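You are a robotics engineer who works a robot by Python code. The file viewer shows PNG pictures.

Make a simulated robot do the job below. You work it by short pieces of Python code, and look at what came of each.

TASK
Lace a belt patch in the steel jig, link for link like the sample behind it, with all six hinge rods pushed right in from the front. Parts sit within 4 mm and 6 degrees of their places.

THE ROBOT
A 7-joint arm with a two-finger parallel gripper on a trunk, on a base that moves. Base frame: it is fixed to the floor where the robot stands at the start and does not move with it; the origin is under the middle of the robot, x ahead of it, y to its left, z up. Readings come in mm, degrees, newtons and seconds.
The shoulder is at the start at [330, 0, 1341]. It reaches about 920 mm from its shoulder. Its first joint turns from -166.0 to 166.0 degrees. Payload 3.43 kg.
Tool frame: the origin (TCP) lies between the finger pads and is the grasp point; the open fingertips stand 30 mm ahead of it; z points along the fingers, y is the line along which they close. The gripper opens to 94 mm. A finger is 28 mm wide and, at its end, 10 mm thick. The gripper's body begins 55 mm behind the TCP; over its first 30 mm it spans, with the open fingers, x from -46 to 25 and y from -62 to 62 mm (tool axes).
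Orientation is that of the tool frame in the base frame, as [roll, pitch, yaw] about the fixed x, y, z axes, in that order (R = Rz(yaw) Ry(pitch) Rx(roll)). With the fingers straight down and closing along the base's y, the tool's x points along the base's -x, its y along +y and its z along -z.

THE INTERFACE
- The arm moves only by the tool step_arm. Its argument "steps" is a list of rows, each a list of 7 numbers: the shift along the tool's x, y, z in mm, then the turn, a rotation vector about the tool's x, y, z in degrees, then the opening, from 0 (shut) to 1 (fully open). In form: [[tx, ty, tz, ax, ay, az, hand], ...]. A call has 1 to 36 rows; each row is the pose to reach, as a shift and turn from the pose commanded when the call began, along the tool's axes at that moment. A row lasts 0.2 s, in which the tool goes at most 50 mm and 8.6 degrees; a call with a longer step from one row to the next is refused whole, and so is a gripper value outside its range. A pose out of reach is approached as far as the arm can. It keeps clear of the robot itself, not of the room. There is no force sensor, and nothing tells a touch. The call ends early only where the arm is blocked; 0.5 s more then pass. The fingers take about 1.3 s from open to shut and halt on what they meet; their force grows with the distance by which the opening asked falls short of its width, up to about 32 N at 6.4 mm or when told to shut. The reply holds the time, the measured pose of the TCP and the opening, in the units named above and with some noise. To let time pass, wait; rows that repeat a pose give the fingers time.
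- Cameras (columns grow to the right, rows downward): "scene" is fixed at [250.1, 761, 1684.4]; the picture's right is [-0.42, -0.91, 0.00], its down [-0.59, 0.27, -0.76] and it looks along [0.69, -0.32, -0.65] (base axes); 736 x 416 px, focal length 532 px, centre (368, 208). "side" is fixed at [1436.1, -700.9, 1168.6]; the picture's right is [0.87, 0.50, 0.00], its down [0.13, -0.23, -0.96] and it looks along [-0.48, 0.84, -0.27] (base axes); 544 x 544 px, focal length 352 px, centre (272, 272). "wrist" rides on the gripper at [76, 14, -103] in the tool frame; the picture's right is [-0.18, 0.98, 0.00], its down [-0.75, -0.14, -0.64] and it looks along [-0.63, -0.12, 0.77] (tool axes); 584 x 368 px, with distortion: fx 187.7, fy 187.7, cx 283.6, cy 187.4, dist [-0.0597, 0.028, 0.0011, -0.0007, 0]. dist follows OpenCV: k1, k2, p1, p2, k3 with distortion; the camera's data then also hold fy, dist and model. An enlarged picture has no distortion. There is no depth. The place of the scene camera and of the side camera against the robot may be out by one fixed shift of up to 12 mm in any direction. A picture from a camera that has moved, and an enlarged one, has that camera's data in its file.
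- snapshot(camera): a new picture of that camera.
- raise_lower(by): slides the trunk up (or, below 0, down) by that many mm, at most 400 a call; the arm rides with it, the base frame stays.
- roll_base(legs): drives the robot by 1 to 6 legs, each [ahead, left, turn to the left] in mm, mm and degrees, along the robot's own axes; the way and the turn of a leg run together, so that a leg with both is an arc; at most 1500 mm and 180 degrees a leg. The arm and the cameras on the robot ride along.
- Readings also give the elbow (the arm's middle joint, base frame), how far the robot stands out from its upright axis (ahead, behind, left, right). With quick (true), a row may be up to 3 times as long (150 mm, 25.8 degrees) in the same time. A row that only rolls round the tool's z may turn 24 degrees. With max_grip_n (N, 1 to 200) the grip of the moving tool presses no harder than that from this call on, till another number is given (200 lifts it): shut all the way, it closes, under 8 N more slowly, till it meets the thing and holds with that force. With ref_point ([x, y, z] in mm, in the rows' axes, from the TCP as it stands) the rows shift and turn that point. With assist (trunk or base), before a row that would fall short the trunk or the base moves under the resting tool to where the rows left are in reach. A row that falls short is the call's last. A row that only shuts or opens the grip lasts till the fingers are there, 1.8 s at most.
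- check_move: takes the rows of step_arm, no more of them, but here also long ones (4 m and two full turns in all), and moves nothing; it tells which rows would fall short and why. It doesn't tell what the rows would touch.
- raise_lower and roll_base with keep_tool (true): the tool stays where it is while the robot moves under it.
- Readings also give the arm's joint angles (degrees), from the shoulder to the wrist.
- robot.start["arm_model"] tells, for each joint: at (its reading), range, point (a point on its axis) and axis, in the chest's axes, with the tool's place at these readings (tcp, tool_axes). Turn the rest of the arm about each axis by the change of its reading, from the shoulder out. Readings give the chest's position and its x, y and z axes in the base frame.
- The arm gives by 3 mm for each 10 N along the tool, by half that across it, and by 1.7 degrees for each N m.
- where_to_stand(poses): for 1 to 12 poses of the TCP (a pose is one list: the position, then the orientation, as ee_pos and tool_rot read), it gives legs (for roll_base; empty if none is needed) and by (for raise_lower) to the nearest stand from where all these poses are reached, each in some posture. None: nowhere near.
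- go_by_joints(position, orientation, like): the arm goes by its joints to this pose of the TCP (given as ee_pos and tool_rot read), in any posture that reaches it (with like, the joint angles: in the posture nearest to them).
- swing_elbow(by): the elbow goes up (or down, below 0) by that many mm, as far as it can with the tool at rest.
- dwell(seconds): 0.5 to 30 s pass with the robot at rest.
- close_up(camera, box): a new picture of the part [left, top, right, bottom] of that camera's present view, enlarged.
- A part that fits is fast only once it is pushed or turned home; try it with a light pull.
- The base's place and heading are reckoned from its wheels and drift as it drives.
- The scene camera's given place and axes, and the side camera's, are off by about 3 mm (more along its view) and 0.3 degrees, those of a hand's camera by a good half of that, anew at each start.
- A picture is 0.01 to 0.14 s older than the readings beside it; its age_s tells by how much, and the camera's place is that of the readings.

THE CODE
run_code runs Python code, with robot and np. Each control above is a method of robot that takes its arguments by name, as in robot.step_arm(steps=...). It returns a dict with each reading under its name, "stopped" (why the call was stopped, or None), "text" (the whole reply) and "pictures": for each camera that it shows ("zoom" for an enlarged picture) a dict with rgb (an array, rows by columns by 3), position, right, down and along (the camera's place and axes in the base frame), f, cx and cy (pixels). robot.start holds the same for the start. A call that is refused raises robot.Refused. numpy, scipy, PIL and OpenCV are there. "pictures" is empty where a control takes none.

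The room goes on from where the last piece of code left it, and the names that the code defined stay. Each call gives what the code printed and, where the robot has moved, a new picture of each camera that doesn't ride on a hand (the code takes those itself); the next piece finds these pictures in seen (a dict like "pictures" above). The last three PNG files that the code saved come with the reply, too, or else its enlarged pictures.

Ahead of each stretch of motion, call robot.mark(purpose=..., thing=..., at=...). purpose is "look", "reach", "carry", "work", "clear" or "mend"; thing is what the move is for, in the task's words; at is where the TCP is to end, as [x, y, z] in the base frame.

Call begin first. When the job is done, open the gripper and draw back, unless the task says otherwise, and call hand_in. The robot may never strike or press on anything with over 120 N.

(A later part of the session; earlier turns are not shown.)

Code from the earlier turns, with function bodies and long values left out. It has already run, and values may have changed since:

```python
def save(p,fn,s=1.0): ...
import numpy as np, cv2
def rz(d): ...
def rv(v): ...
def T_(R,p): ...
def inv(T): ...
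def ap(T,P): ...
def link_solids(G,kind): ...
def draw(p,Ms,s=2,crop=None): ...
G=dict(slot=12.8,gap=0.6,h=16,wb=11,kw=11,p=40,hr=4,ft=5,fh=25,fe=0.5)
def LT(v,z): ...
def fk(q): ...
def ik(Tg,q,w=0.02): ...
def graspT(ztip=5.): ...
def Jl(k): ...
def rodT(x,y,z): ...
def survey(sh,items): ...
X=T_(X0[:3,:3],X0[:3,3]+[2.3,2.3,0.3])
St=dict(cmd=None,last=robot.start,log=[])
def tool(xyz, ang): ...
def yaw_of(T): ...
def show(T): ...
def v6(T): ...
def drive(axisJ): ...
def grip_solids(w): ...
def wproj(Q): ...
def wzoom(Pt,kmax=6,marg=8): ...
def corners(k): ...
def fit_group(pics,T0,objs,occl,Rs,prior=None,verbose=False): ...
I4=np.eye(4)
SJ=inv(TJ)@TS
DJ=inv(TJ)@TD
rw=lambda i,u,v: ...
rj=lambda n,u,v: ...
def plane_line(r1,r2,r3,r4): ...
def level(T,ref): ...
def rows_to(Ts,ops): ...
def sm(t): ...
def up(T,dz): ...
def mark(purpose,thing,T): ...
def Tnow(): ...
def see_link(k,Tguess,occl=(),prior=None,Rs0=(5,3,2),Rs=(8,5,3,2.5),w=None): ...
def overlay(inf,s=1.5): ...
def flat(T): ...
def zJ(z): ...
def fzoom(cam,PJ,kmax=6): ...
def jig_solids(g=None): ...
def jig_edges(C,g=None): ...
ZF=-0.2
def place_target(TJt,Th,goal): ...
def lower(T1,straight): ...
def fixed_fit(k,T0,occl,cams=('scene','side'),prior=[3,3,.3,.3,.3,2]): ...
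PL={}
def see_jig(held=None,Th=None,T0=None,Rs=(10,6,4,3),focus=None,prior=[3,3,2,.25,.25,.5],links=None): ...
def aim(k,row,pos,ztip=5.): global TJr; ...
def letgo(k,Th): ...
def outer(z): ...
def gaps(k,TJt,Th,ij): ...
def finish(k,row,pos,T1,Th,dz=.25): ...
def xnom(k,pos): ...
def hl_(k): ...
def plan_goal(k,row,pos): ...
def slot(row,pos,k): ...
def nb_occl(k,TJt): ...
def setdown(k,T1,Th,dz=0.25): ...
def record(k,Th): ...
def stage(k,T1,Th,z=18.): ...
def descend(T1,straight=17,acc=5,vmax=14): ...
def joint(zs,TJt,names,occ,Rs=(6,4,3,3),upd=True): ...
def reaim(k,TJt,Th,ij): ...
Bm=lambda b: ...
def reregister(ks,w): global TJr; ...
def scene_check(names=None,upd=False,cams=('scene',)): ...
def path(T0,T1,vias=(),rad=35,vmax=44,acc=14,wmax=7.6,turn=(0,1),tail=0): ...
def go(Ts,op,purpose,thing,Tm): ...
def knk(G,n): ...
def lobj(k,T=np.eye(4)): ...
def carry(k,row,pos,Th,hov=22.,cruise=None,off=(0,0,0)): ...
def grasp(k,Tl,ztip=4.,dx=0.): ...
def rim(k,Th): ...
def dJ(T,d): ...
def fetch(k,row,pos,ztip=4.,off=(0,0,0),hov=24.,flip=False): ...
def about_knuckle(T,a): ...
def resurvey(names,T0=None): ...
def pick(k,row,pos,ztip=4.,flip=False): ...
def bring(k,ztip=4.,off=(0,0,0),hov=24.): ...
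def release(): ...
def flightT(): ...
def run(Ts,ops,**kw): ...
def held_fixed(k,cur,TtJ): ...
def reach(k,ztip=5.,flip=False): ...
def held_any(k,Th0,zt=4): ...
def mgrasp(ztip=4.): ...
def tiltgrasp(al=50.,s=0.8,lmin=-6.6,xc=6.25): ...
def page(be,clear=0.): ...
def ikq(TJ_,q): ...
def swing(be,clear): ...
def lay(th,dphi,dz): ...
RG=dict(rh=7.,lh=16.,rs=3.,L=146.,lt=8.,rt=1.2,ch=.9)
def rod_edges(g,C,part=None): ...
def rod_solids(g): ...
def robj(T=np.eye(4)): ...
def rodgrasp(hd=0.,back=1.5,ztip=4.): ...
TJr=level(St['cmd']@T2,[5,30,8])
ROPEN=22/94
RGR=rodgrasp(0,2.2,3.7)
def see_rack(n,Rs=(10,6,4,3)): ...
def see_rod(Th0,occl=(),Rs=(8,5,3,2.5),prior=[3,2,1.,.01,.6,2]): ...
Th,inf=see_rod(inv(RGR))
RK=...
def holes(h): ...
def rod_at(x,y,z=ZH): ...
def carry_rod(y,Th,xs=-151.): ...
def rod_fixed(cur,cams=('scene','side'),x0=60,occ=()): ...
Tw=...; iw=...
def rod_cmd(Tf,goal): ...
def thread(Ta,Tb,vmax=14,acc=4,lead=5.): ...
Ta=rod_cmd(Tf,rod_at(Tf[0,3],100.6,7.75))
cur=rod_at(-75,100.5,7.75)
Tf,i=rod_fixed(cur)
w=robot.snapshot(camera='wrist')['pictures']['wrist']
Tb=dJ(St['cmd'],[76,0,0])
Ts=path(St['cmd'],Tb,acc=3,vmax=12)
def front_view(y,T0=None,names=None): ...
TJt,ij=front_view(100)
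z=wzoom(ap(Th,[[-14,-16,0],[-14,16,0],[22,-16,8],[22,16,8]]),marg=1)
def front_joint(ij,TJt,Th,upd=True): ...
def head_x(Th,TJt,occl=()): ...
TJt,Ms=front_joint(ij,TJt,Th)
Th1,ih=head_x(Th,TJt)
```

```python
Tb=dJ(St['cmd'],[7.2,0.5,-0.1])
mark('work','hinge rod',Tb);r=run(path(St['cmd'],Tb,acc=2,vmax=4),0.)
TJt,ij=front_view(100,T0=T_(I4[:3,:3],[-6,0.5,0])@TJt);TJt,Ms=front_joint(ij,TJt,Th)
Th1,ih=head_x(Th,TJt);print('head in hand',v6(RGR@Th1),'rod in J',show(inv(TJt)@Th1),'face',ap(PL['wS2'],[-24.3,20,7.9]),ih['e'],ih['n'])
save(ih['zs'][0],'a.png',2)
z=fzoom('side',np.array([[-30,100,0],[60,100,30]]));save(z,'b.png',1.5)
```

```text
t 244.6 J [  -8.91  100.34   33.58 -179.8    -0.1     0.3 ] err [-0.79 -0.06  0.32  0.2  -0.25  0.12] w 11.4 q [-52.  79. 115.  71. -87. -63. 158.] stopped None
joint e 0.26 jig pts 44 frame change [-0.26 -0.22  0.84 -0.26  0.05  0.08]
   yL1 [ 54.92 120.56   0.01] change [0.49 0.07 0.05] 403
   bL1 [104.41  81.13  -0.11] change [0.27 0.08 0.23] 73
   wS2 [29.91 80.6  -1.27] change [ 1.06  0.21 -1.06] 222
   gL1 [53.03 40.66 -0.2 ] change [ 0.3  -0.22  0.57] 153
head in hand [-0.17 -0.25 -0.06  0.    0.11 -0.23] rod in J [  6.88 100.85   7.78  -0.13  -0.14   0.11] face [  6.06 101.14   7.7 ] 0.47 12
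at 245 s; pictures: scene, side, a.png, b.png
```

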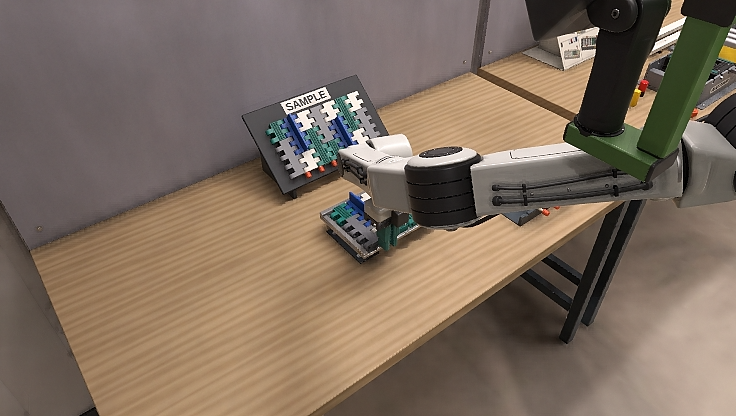

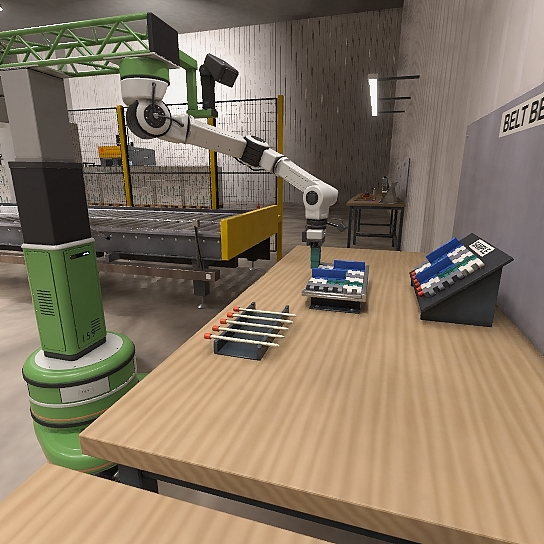

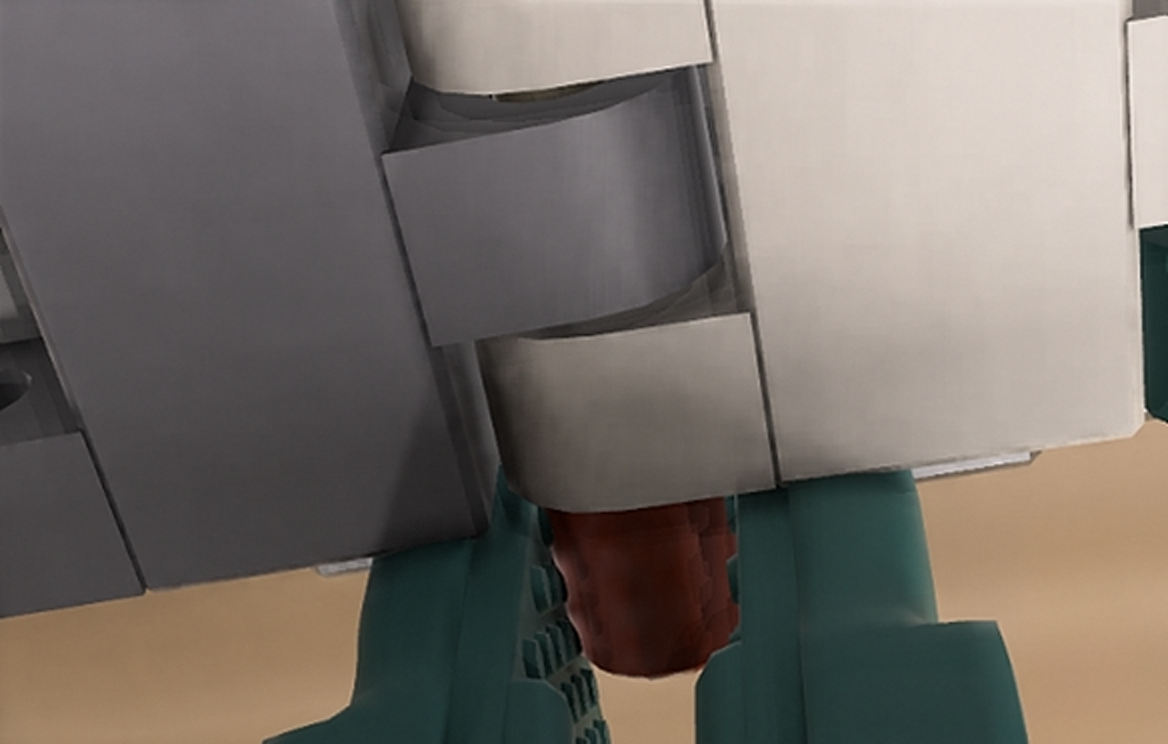

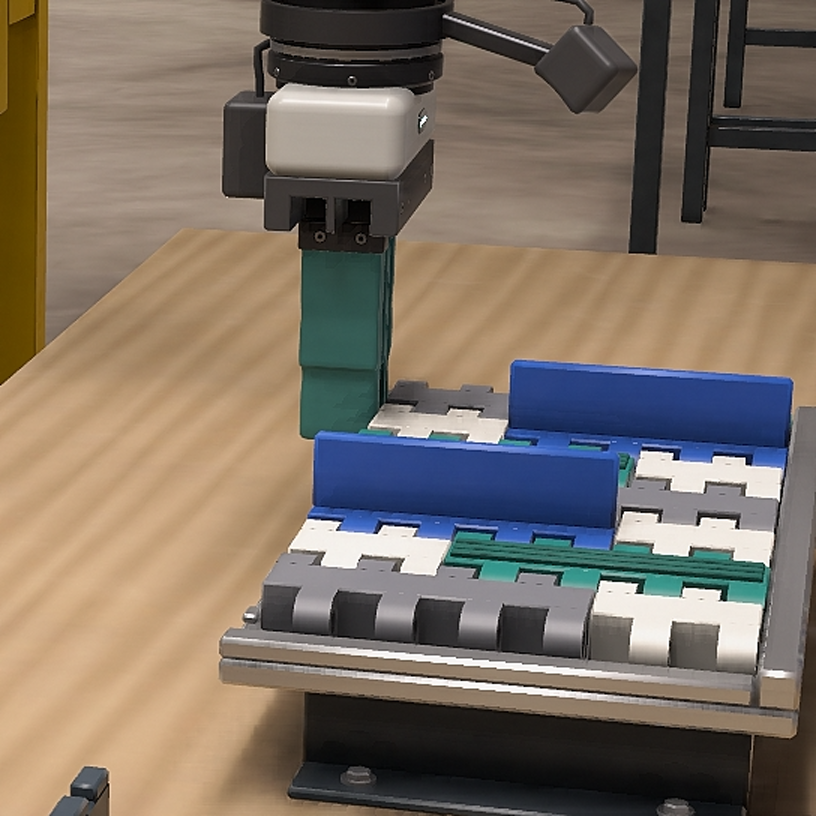

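```python
Thome=St['cmd'].copy()
Tb=dJ(St['cmd'],[-3.2,0,0])
mark('work','hinge rod',Tb);r=run(path(St['cmd'],Tb,acc=2,vmax=3),0.)
TJt,ij=front_view(100,T0=T_(I4[:3,:3],[2,0,0])@TJt);TJt,Ms=front_joint(ij,TJt,Th)
Th1,ih=head_x(Th,TJt);print('head in hand',v6(RGR@Th1),'rod in J',show(inv(TJt)@Th1),'face',ap(PL['wS2'],[-24.3,20,7.9]),ih['e'],ih['n'])
save(ih['zs'][0],'a.png',2)
```

```text
t 245.5 J [ -11.96   99.64   34.78 -179.9    -0.3     0.4 ] err [-0.64  0.65 -0.88  0.1  -0.05  0.02] w 11.4 q [-52.  79. 115.  72. -87. -63. 157.] stopped None
joint e 0.27 jig pts 44 frame change [-0.33  0.09 -0.07 -0.01 -0.03 -0.09]
   yL1 [ 55.07 120.61   0.14] change [0.15 0.05 0.13] 393
   bL1 [104.57  81.19  -0.25] change [ 0.16  0.06 -0.14] 75
   wS2 [30.05 80.55 -1.06] change [ 0.14 -0.05  0.22] 236
   gL1 [53.26 40.49 -0.27] change [ 0.23 -0.17 -0.07] 162
head in hand [-0.2  -0.25 -0.06 -0.    0.11 -0.23] rod in J [  4.75 100.48   8.    -0.13  -0.11   0.3 ] face [  6.12 101.     7.7 ] 0.53 24
at 246 s; pictures: scene, side, a.png
```

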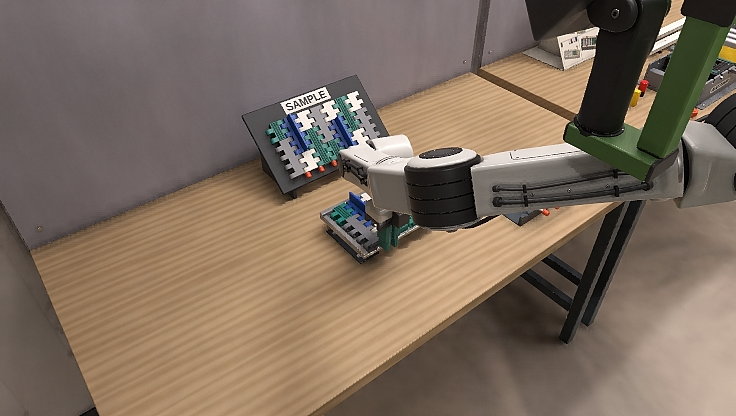

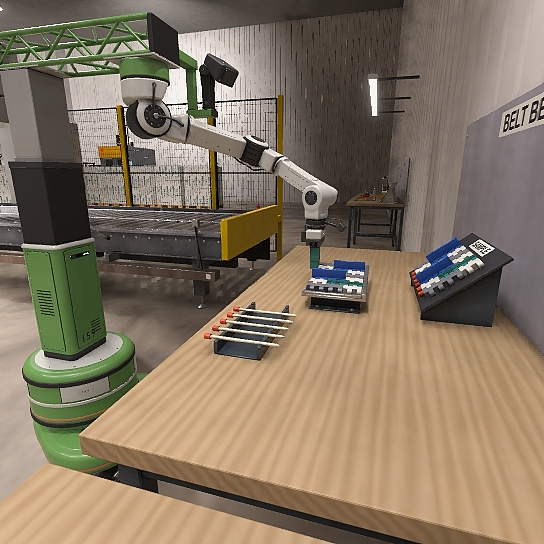

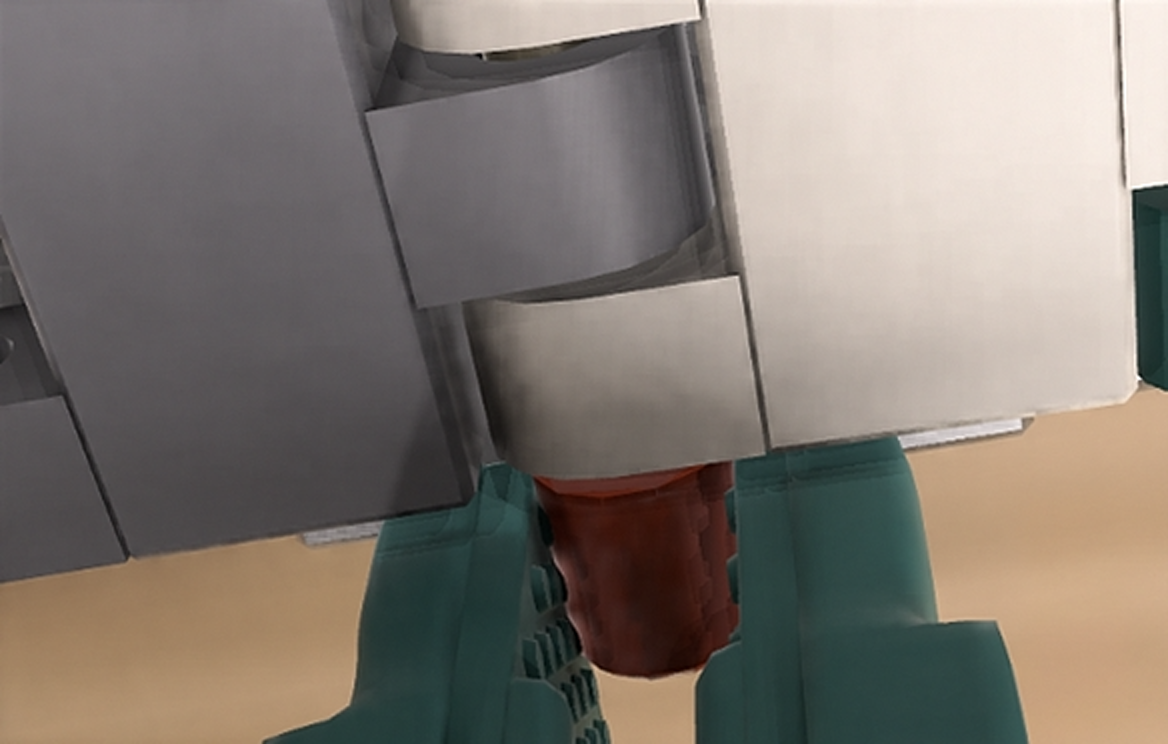

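```python
Tb=dJ(Thome,[2.6,0.1,0])
mark('work','hinge rod',Tb);r=run(path(St['cmd'],Tb,acc=2,vmax=3),0.)
TJt,ij=front_view(100,T0=T_(I4[:3,:3],[-2.4,0,0])@TJt);TJt,Ms=front_joint(ij,TJt,Th)
Th1,ih=head_x(Th,TJt);print('head in hand',v6(RGR@Th1),'rod in J',show(inv(TJt)@Th1),'face',ap(PL['wS2'],[-24.3,20,7.9]),ih['e'],ih['n'])
save(ih['zs'][0],'a.png',2)
```

```text
t 246.4 J [  -8.72  100.71   33.18 -179.8     0.2     0.3 ] err [-3.2  -0.34  0.7   0.2  -0.55  0.13] w 11.4 q [-52.  79. 115.  71. -87. -63. 158.] stopped None
joint e 0.27 jig pts 44 frame change [-0.01 -0.21 -0.13  0.12 -0.02  0.07]
   yL1 [ 55.26 120.73   0.12] change [ 0.19  0.12 -0.02] 372
   bL1 [104.62  81.37  -0.04] change [0.05 0.18 0.21] 69
   wS2 [30.21 80.76 -1.37] change [ 0.16  0.21 -0.32] 228
   gL1 [53.26 40.64 -0.49] change [ 0.    0.15 -0.22] 152
head in hand [-0.19 -0.25 -0.06  0.    0.11 -0.23] rod in J [  7.24 101.17   7.87  -0.12   0.16   0.11] face [  6.4  101.34   7.7 ] 0.37 11
at 246 s; pictures: scene, side, a.png
```

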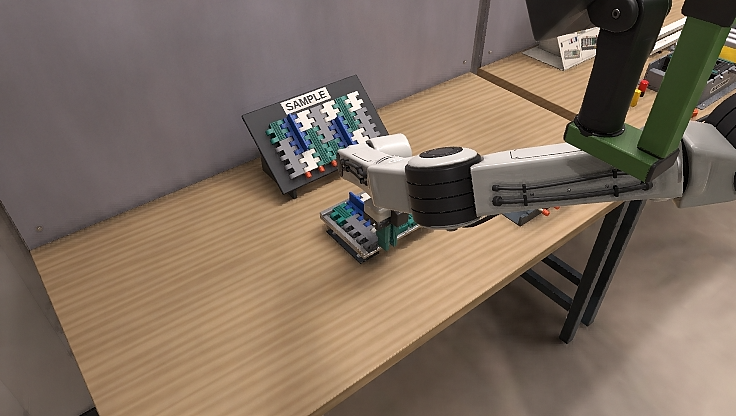

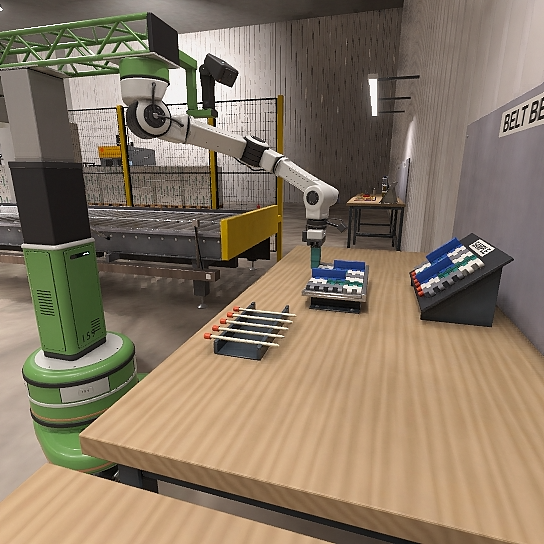

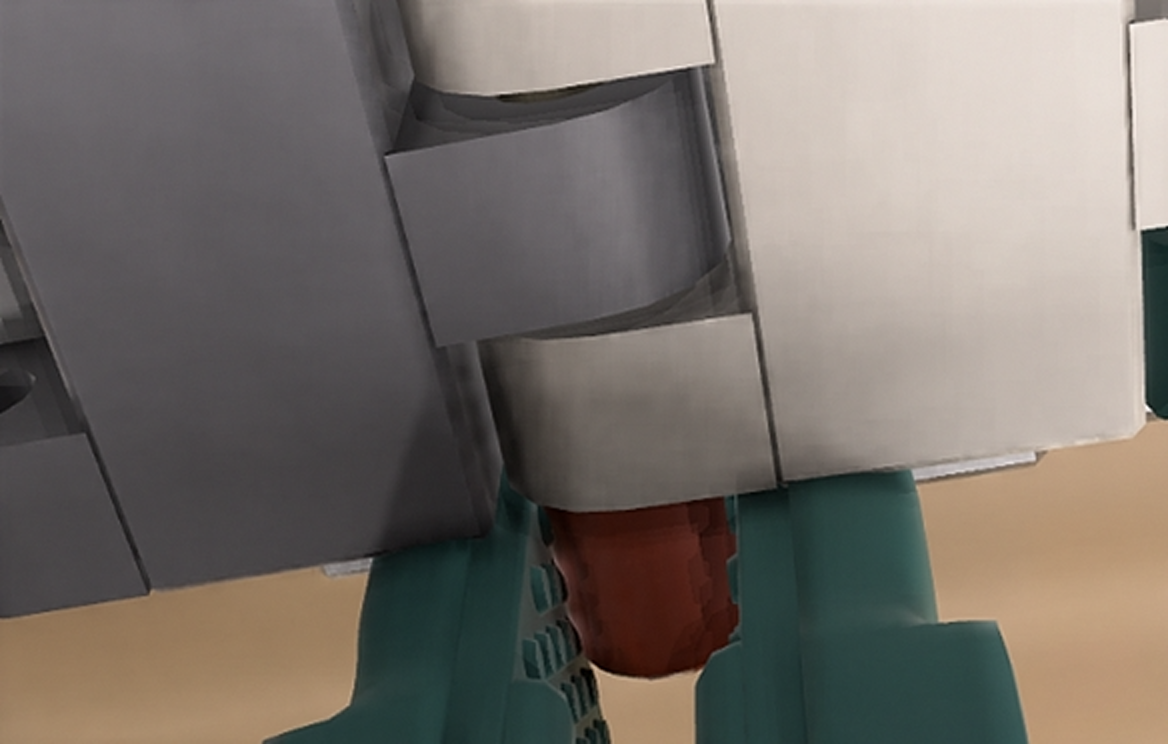

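```python
Tb=dJ(Thome,[-2.8,0,0])
mark('work','hinge rod',Tb);r=run(path(St['cmd'],Tb,acc=2,vmax=3),0.)
TJt,ij=front_view(100,T0=T_(I4[:3,:3],[2,0,0])@TJt);TJt,Ms=front_joint(ij,TJt,Th)
Th1,ih=head_x(Th,TJt);print('head in hand',v6(RGR@Th1),'rod in J',show(inv(TJt)@Th1),'face',ap(PL['wS2'],[-24.3,20,7.9]),ih['e'],ih['n'])
save(ih['zs'][0],'a.png',2)
```

```text
t 247.3 J [ -10.46   99.48   33.38 -179.9    -0.3     0.4 ] err [ 0.46  0.81  0.53  0.1  -0.05  0.02] w 11.4 q [-52.  79. 115.  72. -87. -63. 158.] stopped None
joint e 0.28 jig pts 43 frame change [-0.2   0.1   0.27 -0.16 -0.   -0.08]
   yL1 [ 55.27 120.76   0.2 ] change [0.02 0.03 0.08] 394
   bL1 [104.64  81.32  -0.16] change [ 0.02 -0.05 -0.12] 84
   wS2 [30.17 80.51 -0.57] change [-0.04 -0.26  0.81] 243
   gL1 [53.45 40.3  -0.38] change [ 0.19 -0.34  0.11] 173
head in hand [-0.12 -0.25 -0.06  0.    0.11 -0.23] rod in J [  5.44 100.43   8.13  -0.15  -0.13   0.32] face [  6.07 100.74   7.7 ] 0.59 23
at 247 s; pictures: scene, side, a.png
```

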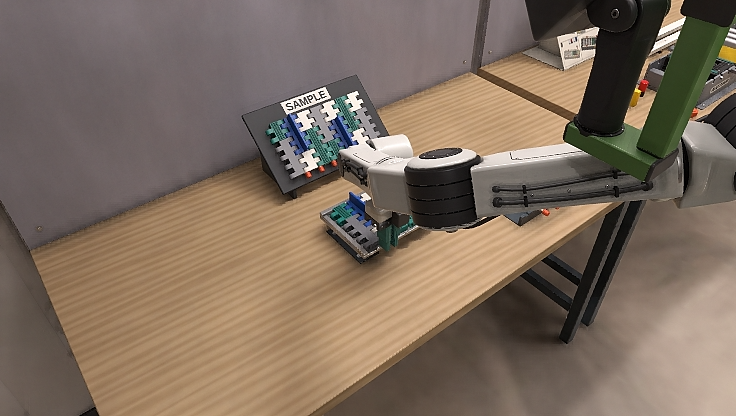

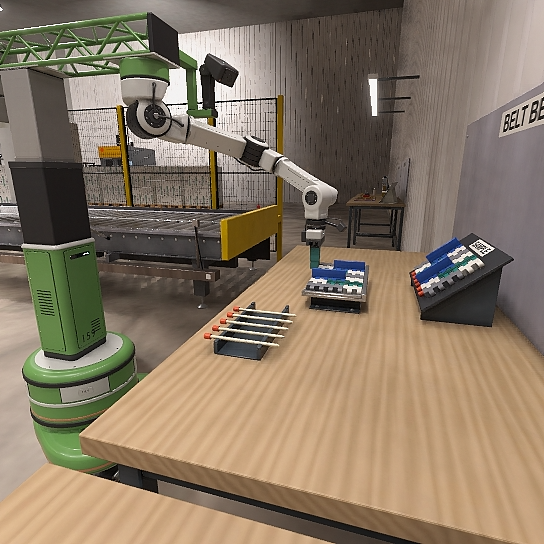

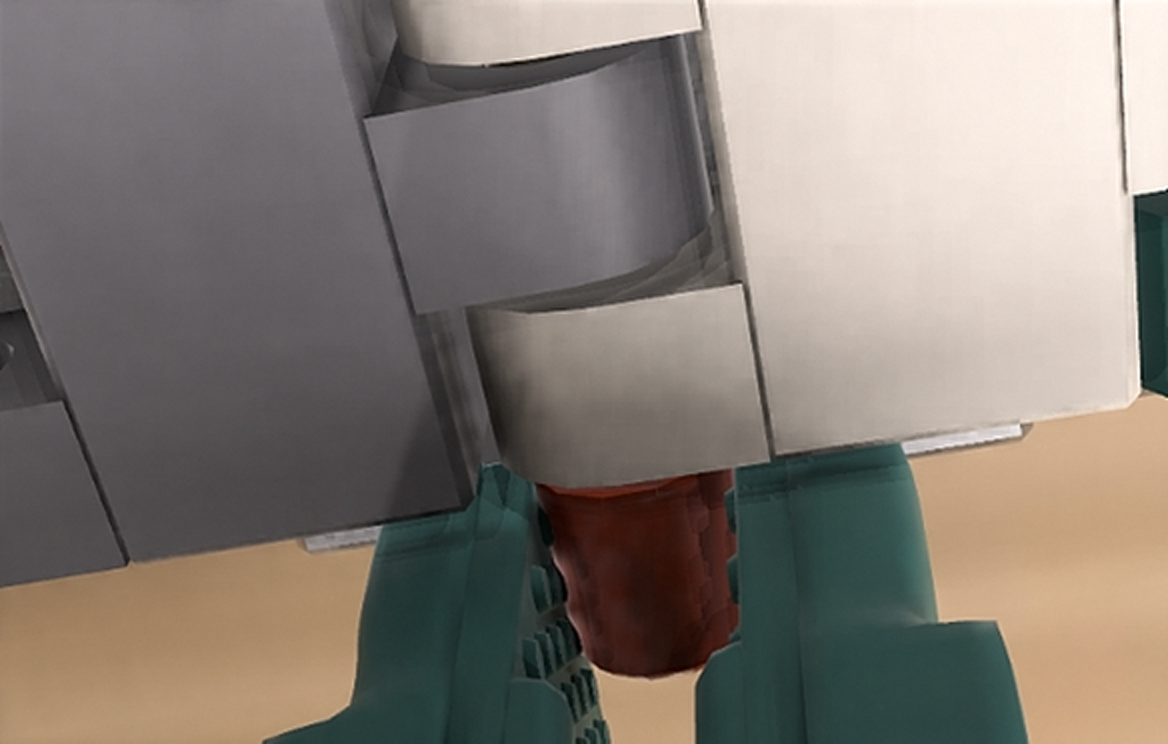

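```python
Tb=dJ(Thome,[-0.3,0,0])
mark('work','hinge rod',Tb);r=run(path(St['cmd'],Tb,acc=2,vmax=3),0.)
mark('clear','hinge rod',Tb);r=run([St['cmd']],[ROPEN])
TJt,ij=front_view(100,T0=T_(I4[:3,:3],[-1.6,0,0])@TJt);TJt,Ms=front_joint(ij,TJt,Th)
Th1,ih=head_x(Th,TJt);print('head in hand',v6(RGR@Th1),'rod in J',show(inv(TJt)@Th1),'face',ap(PL['wS2'],[-24.3,20,7.9]),ih['e'],ih['n'])
save(ih['zs'][0],'a.png',2)
print('cmd in J',show(inv(TJr)@St['cmd']),'seen',show(inv(TJt)))
```

```text
t 248.0 J [  -9.13  100.71   32.68 -179.9    -0.2     0.3 ] err [-0.71 -0.42  1.22  0.1  -0.15  0.12] w 11.4 q [-52.  79. 115.  71. -87. -63. 158.] stopped None
t 249.0 J [  -9.21  100.83   33.18 -179.8     0.      0.4 ] err [-0.78 -0.54  0.72  0.2  -0.35  0.02] w 22.4 q [-52.  79. 115.  71. -87. -63. 158.] stopped None
joint e 0.46 jig pts 44 frame change [-1.02  0.48  0.42 -0.11 -0.07 -0.88]
   yL1 [ 54.63 120.58   1.74] change [-0.65 -0.18  1.53] 258
   bL1 [104.29  82.66   0.91] change [-0.35  1.34  1.07] 61
   wS2 [29.89 80.06  0.61] change [-0.28 -0.44  1.17] 202
   gL1 [53.66 39.97 -1.1 ] change [ 0.21 -0.33 -0.72] 112
head in hand [-0.85 -0.26 -0.06  0.    0.11 -0.23] rod in J [  6.09 101.14   8.42  -0.29  -0.05   0.1 ] face [ 5.38 99.81  7.7 ] 0.78 8
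cmd in J [ -8.43 100.29  33.91 180.    -0.35   0.42] seen [ -9.34 101.44  34.73 179.71  -0.17   0.33]
at 249 s; pictures: scene, side, a.png
```

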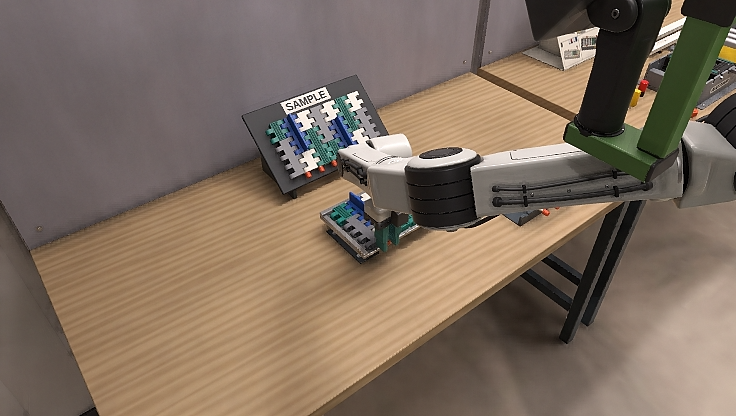

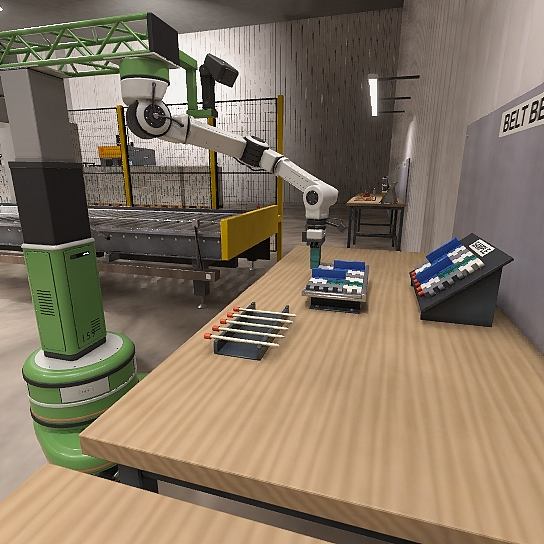

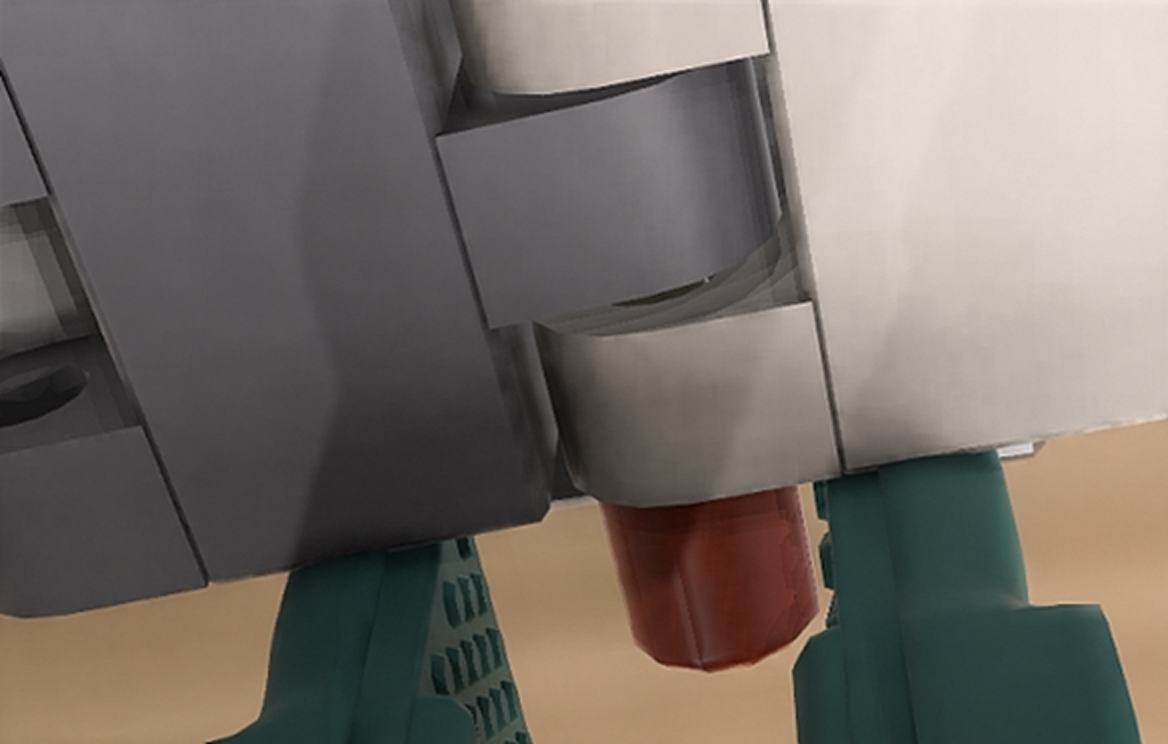

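```python
w=robot.snapshot(camera='wrist')['pictures']['wrist']
z=robot.close_up(camera='wrist',box=[120,0,440,200])['pictures']['zoom'];save(z,'a.png',2.2)
z2=fzoom('scene',np.array([[-10,160,0],[-10,60,0],[160,160,0],[160,60,0]]));save(z2,'b.png',1.8)
z3=fzoom('side',np.array([[-30,100,0],[160,100,30],[0,-150,0]]));save(z3,'c.png',1.8)
```

```text
at 249 s; pictures: a.png, b.png, c.png
```

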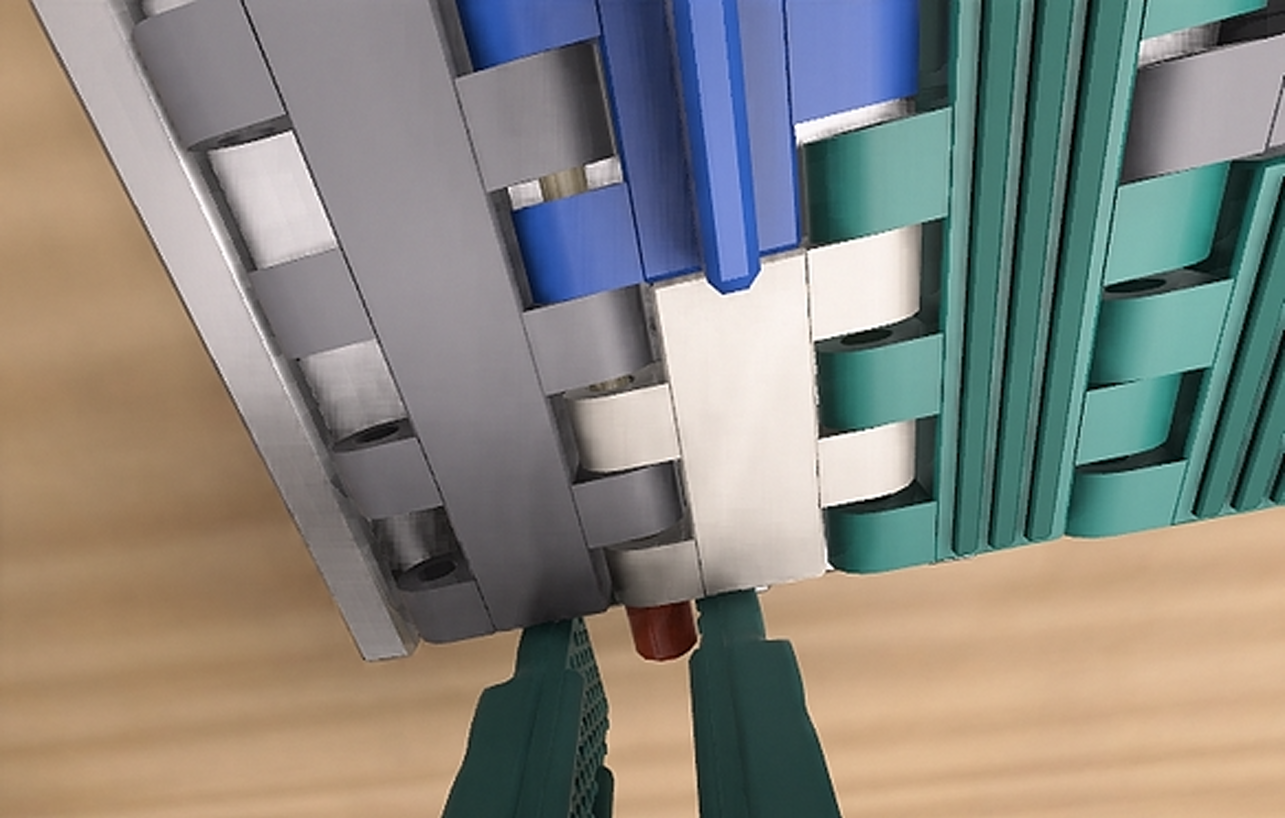

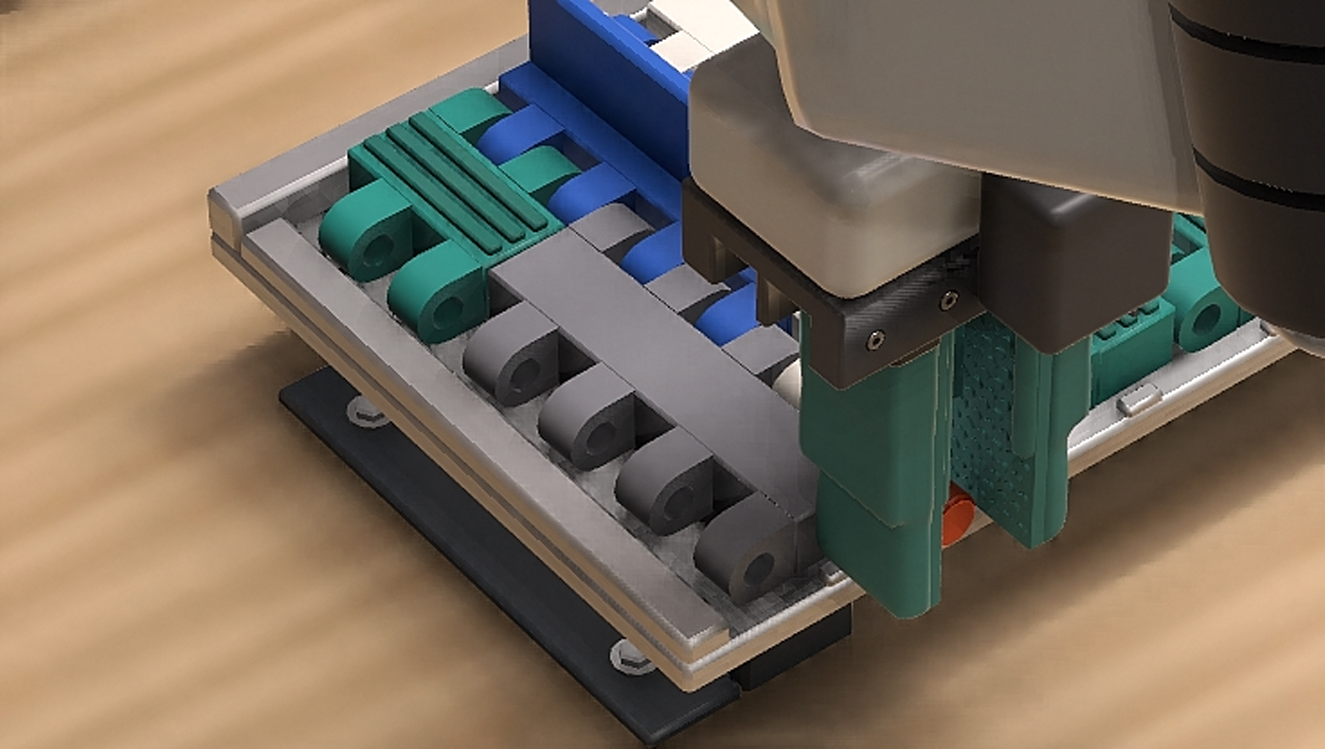

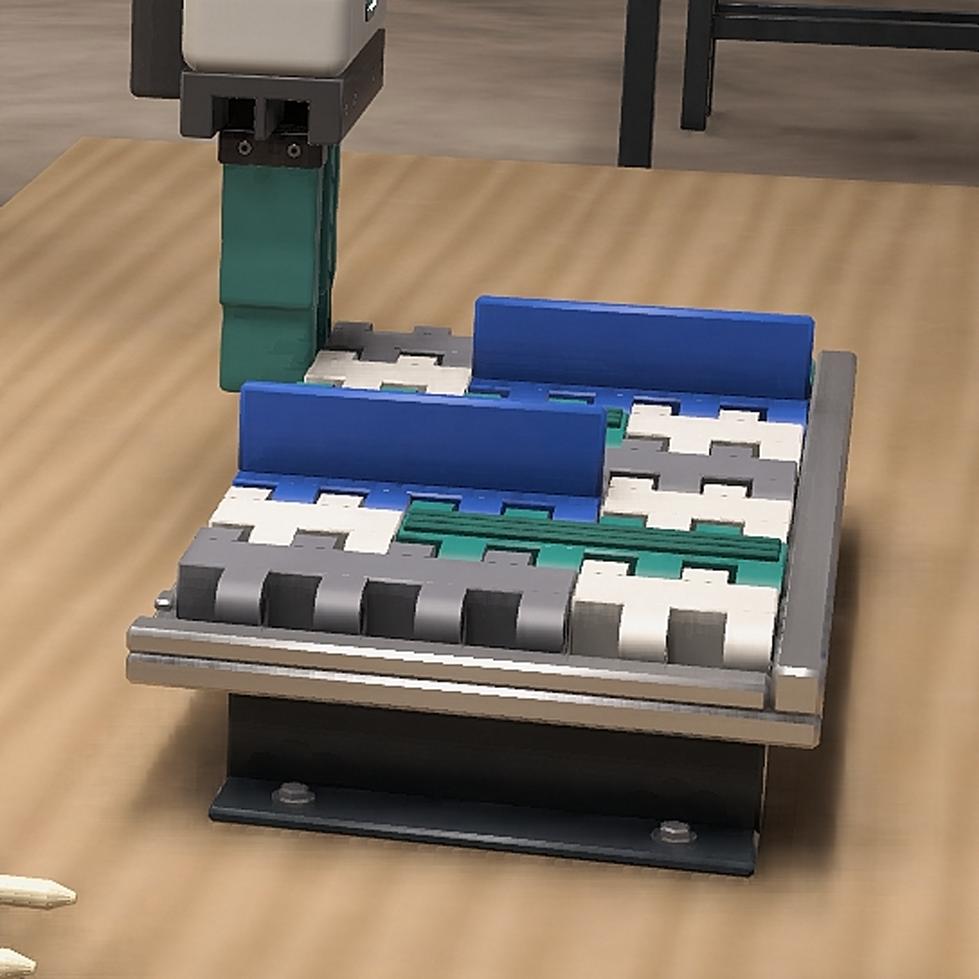

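```python
Tt=T_(rv([0,0,0]),[0,0,0])
TtJ=T_(rz(.35)@rv([0,0,0])@np.diag([1.,-1,-1]),[-9.0,100.7,34.1]);TJt0=inv(TtJ)
occ=[(I4,grip_solids(22.4))]
zs=ij['zs']+[wzoom(ap(TJt0,[[-5,160,0],[-5,125,0],[60,160,7],[60,125,7]]),marg=2),wzoom(ap(TJt0,[[0,45,16],[0,-10,16],[70,45,16],[70,-10,16]]),marg=2)]
# jig alone
Tj,iq=fit_group([(z,X) for z in zs],TJt0,[(I4,jig_edges,jig_solids())],occ+[(TJt0@PL[j],link_solids(G,j)) for j in PL],[6,4,3],prior=[.5,.5,.3,.05,.05,.1]);print('tool',show(inv(Tj)),iq['n'],iq['e'])
guess={'yL1':[55.2,119.3,1.7],'wS2':[30.2,78.3,1.],'bL1':[104.5,80.3,1.],'gL1':[53.4,39.8,0.3],'gS2':[27.8,-0.1,.35]}
Ms=[]
for j,g in guess.items():
    T,iq=fit_group([(z,X) for z in zs],Tj@LT(g,ZF),[lobj(j)],occ+[(Tj@(LT(guess[m],ZF) if m in guess else PL[m]),link_solids(G,m)) for m in PL if m!=j]+[(Tj,jig_solids())],[14,10,6,4,3],prior=[2,2,.01,.01,.01,2])
    print(j,show(inv(Tj)@T),iq['n'],iq['nv'],iq['e']);guess[j]=list(show(inv(Tj)@T)[[0,1,5]]);Ms+=iq['Ms']
save(overlay(dict(Ms=Ms,zs=zs[:3]),1),'a.png')
for j in ['gS1','yL1','bL1']:
    z=fzoom('scene',ap(PL[j],corners(j)));T,iq=fit_group([(z,SJ)],LT(guess[j],ZF) if j in guess else PL[j],[lobj(j)],[(TtJ,grip_solids(22.4))]+[(PL[m],link_solids(G,m)) for m in PL if m!=j],[8,5,3,2.5],prior=[2,2,.01,.01,.01,2]);print('scene',j,show(T),iq['n'],iq['e'])
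```

```text
tool [  -8.97  101.06   34.96 -179.99   -0.01    0.38] 77 0.11
yL1 [ 54.99 118.47   0.05   0.     0.     1.93] 517 548 0.21
wS2 [30.26 77.64 -0.2   0.    0.    0.95] 348 355 0.22
bL1 [104.62  80.42  -0.2    0.     0.     1.04] 113 115 0.39
gL1 [54.77 41.04 -0.2  -0.   -0.    1.46] 276 300 0.59
gS2 [29.16 -2.1  -0.2  -0.   -0.    0.29] 146 160 0.62
scene gS1 [129.36 121.07  -0.2   -0.     0.     0.18] 177 0.28
scene yL1 [ 54.74 118.6   -0.2    0.     0.     1.78] 232 0.2
scene bL1 [104.27  80.47  -0.2   -0.     0.     1.02] 58 0.29
at 249 s; pictures: a.png
```

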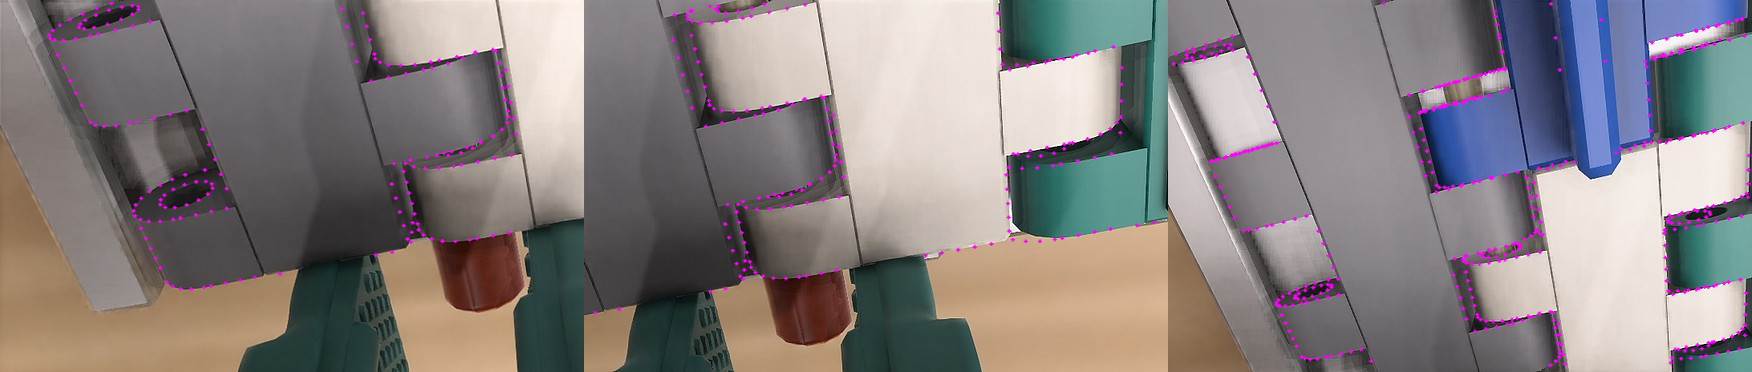

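```python
for j in ('yL1','wS2','bL1'): PL[j]=LT(guess[j],ZF)
PL['gS1']=LT([129.4,121.07,.18],ZF)
RGR=rodgrasp(0,3.6,3.7)
def to_rack(n):
    Tg=TJr@RK[n]@RGR;T1=up(Tg,22);a=(inv(TJr)@St['cmd'])[:3,3];b=(inv(TJr)@T1)[:3,3]
    vias=[[a[0]-7,a[1],a[2]+1],[a[0]-16,a[1],a[2]+22],[b[0],b[1],b[2]+14]]
    Ts=path(St['cmd'],T1,vias=[ap(TJr,v) for v in vias],rad=[(4,6),(9,45),(90,8)],acc=12,vmax=44,tail=8)
    return Ts,Tg
Ts,Tg=to_rack(1)
for T in Ts: print(np.round((inv(TJr)@T)[:3,3],1),end=' ')
r=go(Ts,ROPEN,'reach','hinge rod',Tg)
TJt,inf=see_rack(1);save(overlay(inf,1),'a.png')
z2=fzoom('scene',np.array([[-10,150,0],[-10,-20,0],[160,150,0],[160,-20,0]]));save(z2,'b.png',2)
```

```text
[-14.5 100.3  35.7] [-20.9 100.3  47.7] [-26.7  90.7  53.3] [-35.5  67.6  54.9] [-47.4  32.8  54. ] [-61.4  -8.5  52.9] [-75.5 -49.9  51.7] [-89.6 -91.3  50.6] [-103.7 -132.7   49.4] [-117.8 -174.1   48.3] [-131.7 -215.1   47. ] [-142.9 -247.9   45. ] [-150.2 -269.4   42.1] [-153.4 -279.    38.2] [-153.5 -279.3   33.3] [-153.5 -279.3   31.3] t 252.4 J [-152.5  -280.57   32.38  179.8     0.1    -0.1 ] err [ 1.03  1.27 -1.05 -0.2  -0.1   0.1 ] w 22.5 q [-15.  74. 111.  91. -73. -70.  98.] stopped None
rod from the grasp [-1.15  0.84 22.69  0.3   0.   -0.01] shift [-1.15 -0.69 -0.68  0.3  -0.    0.01] 410 413 0.12
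at 252 s; pictures: scene, side, a.png, b.png
```

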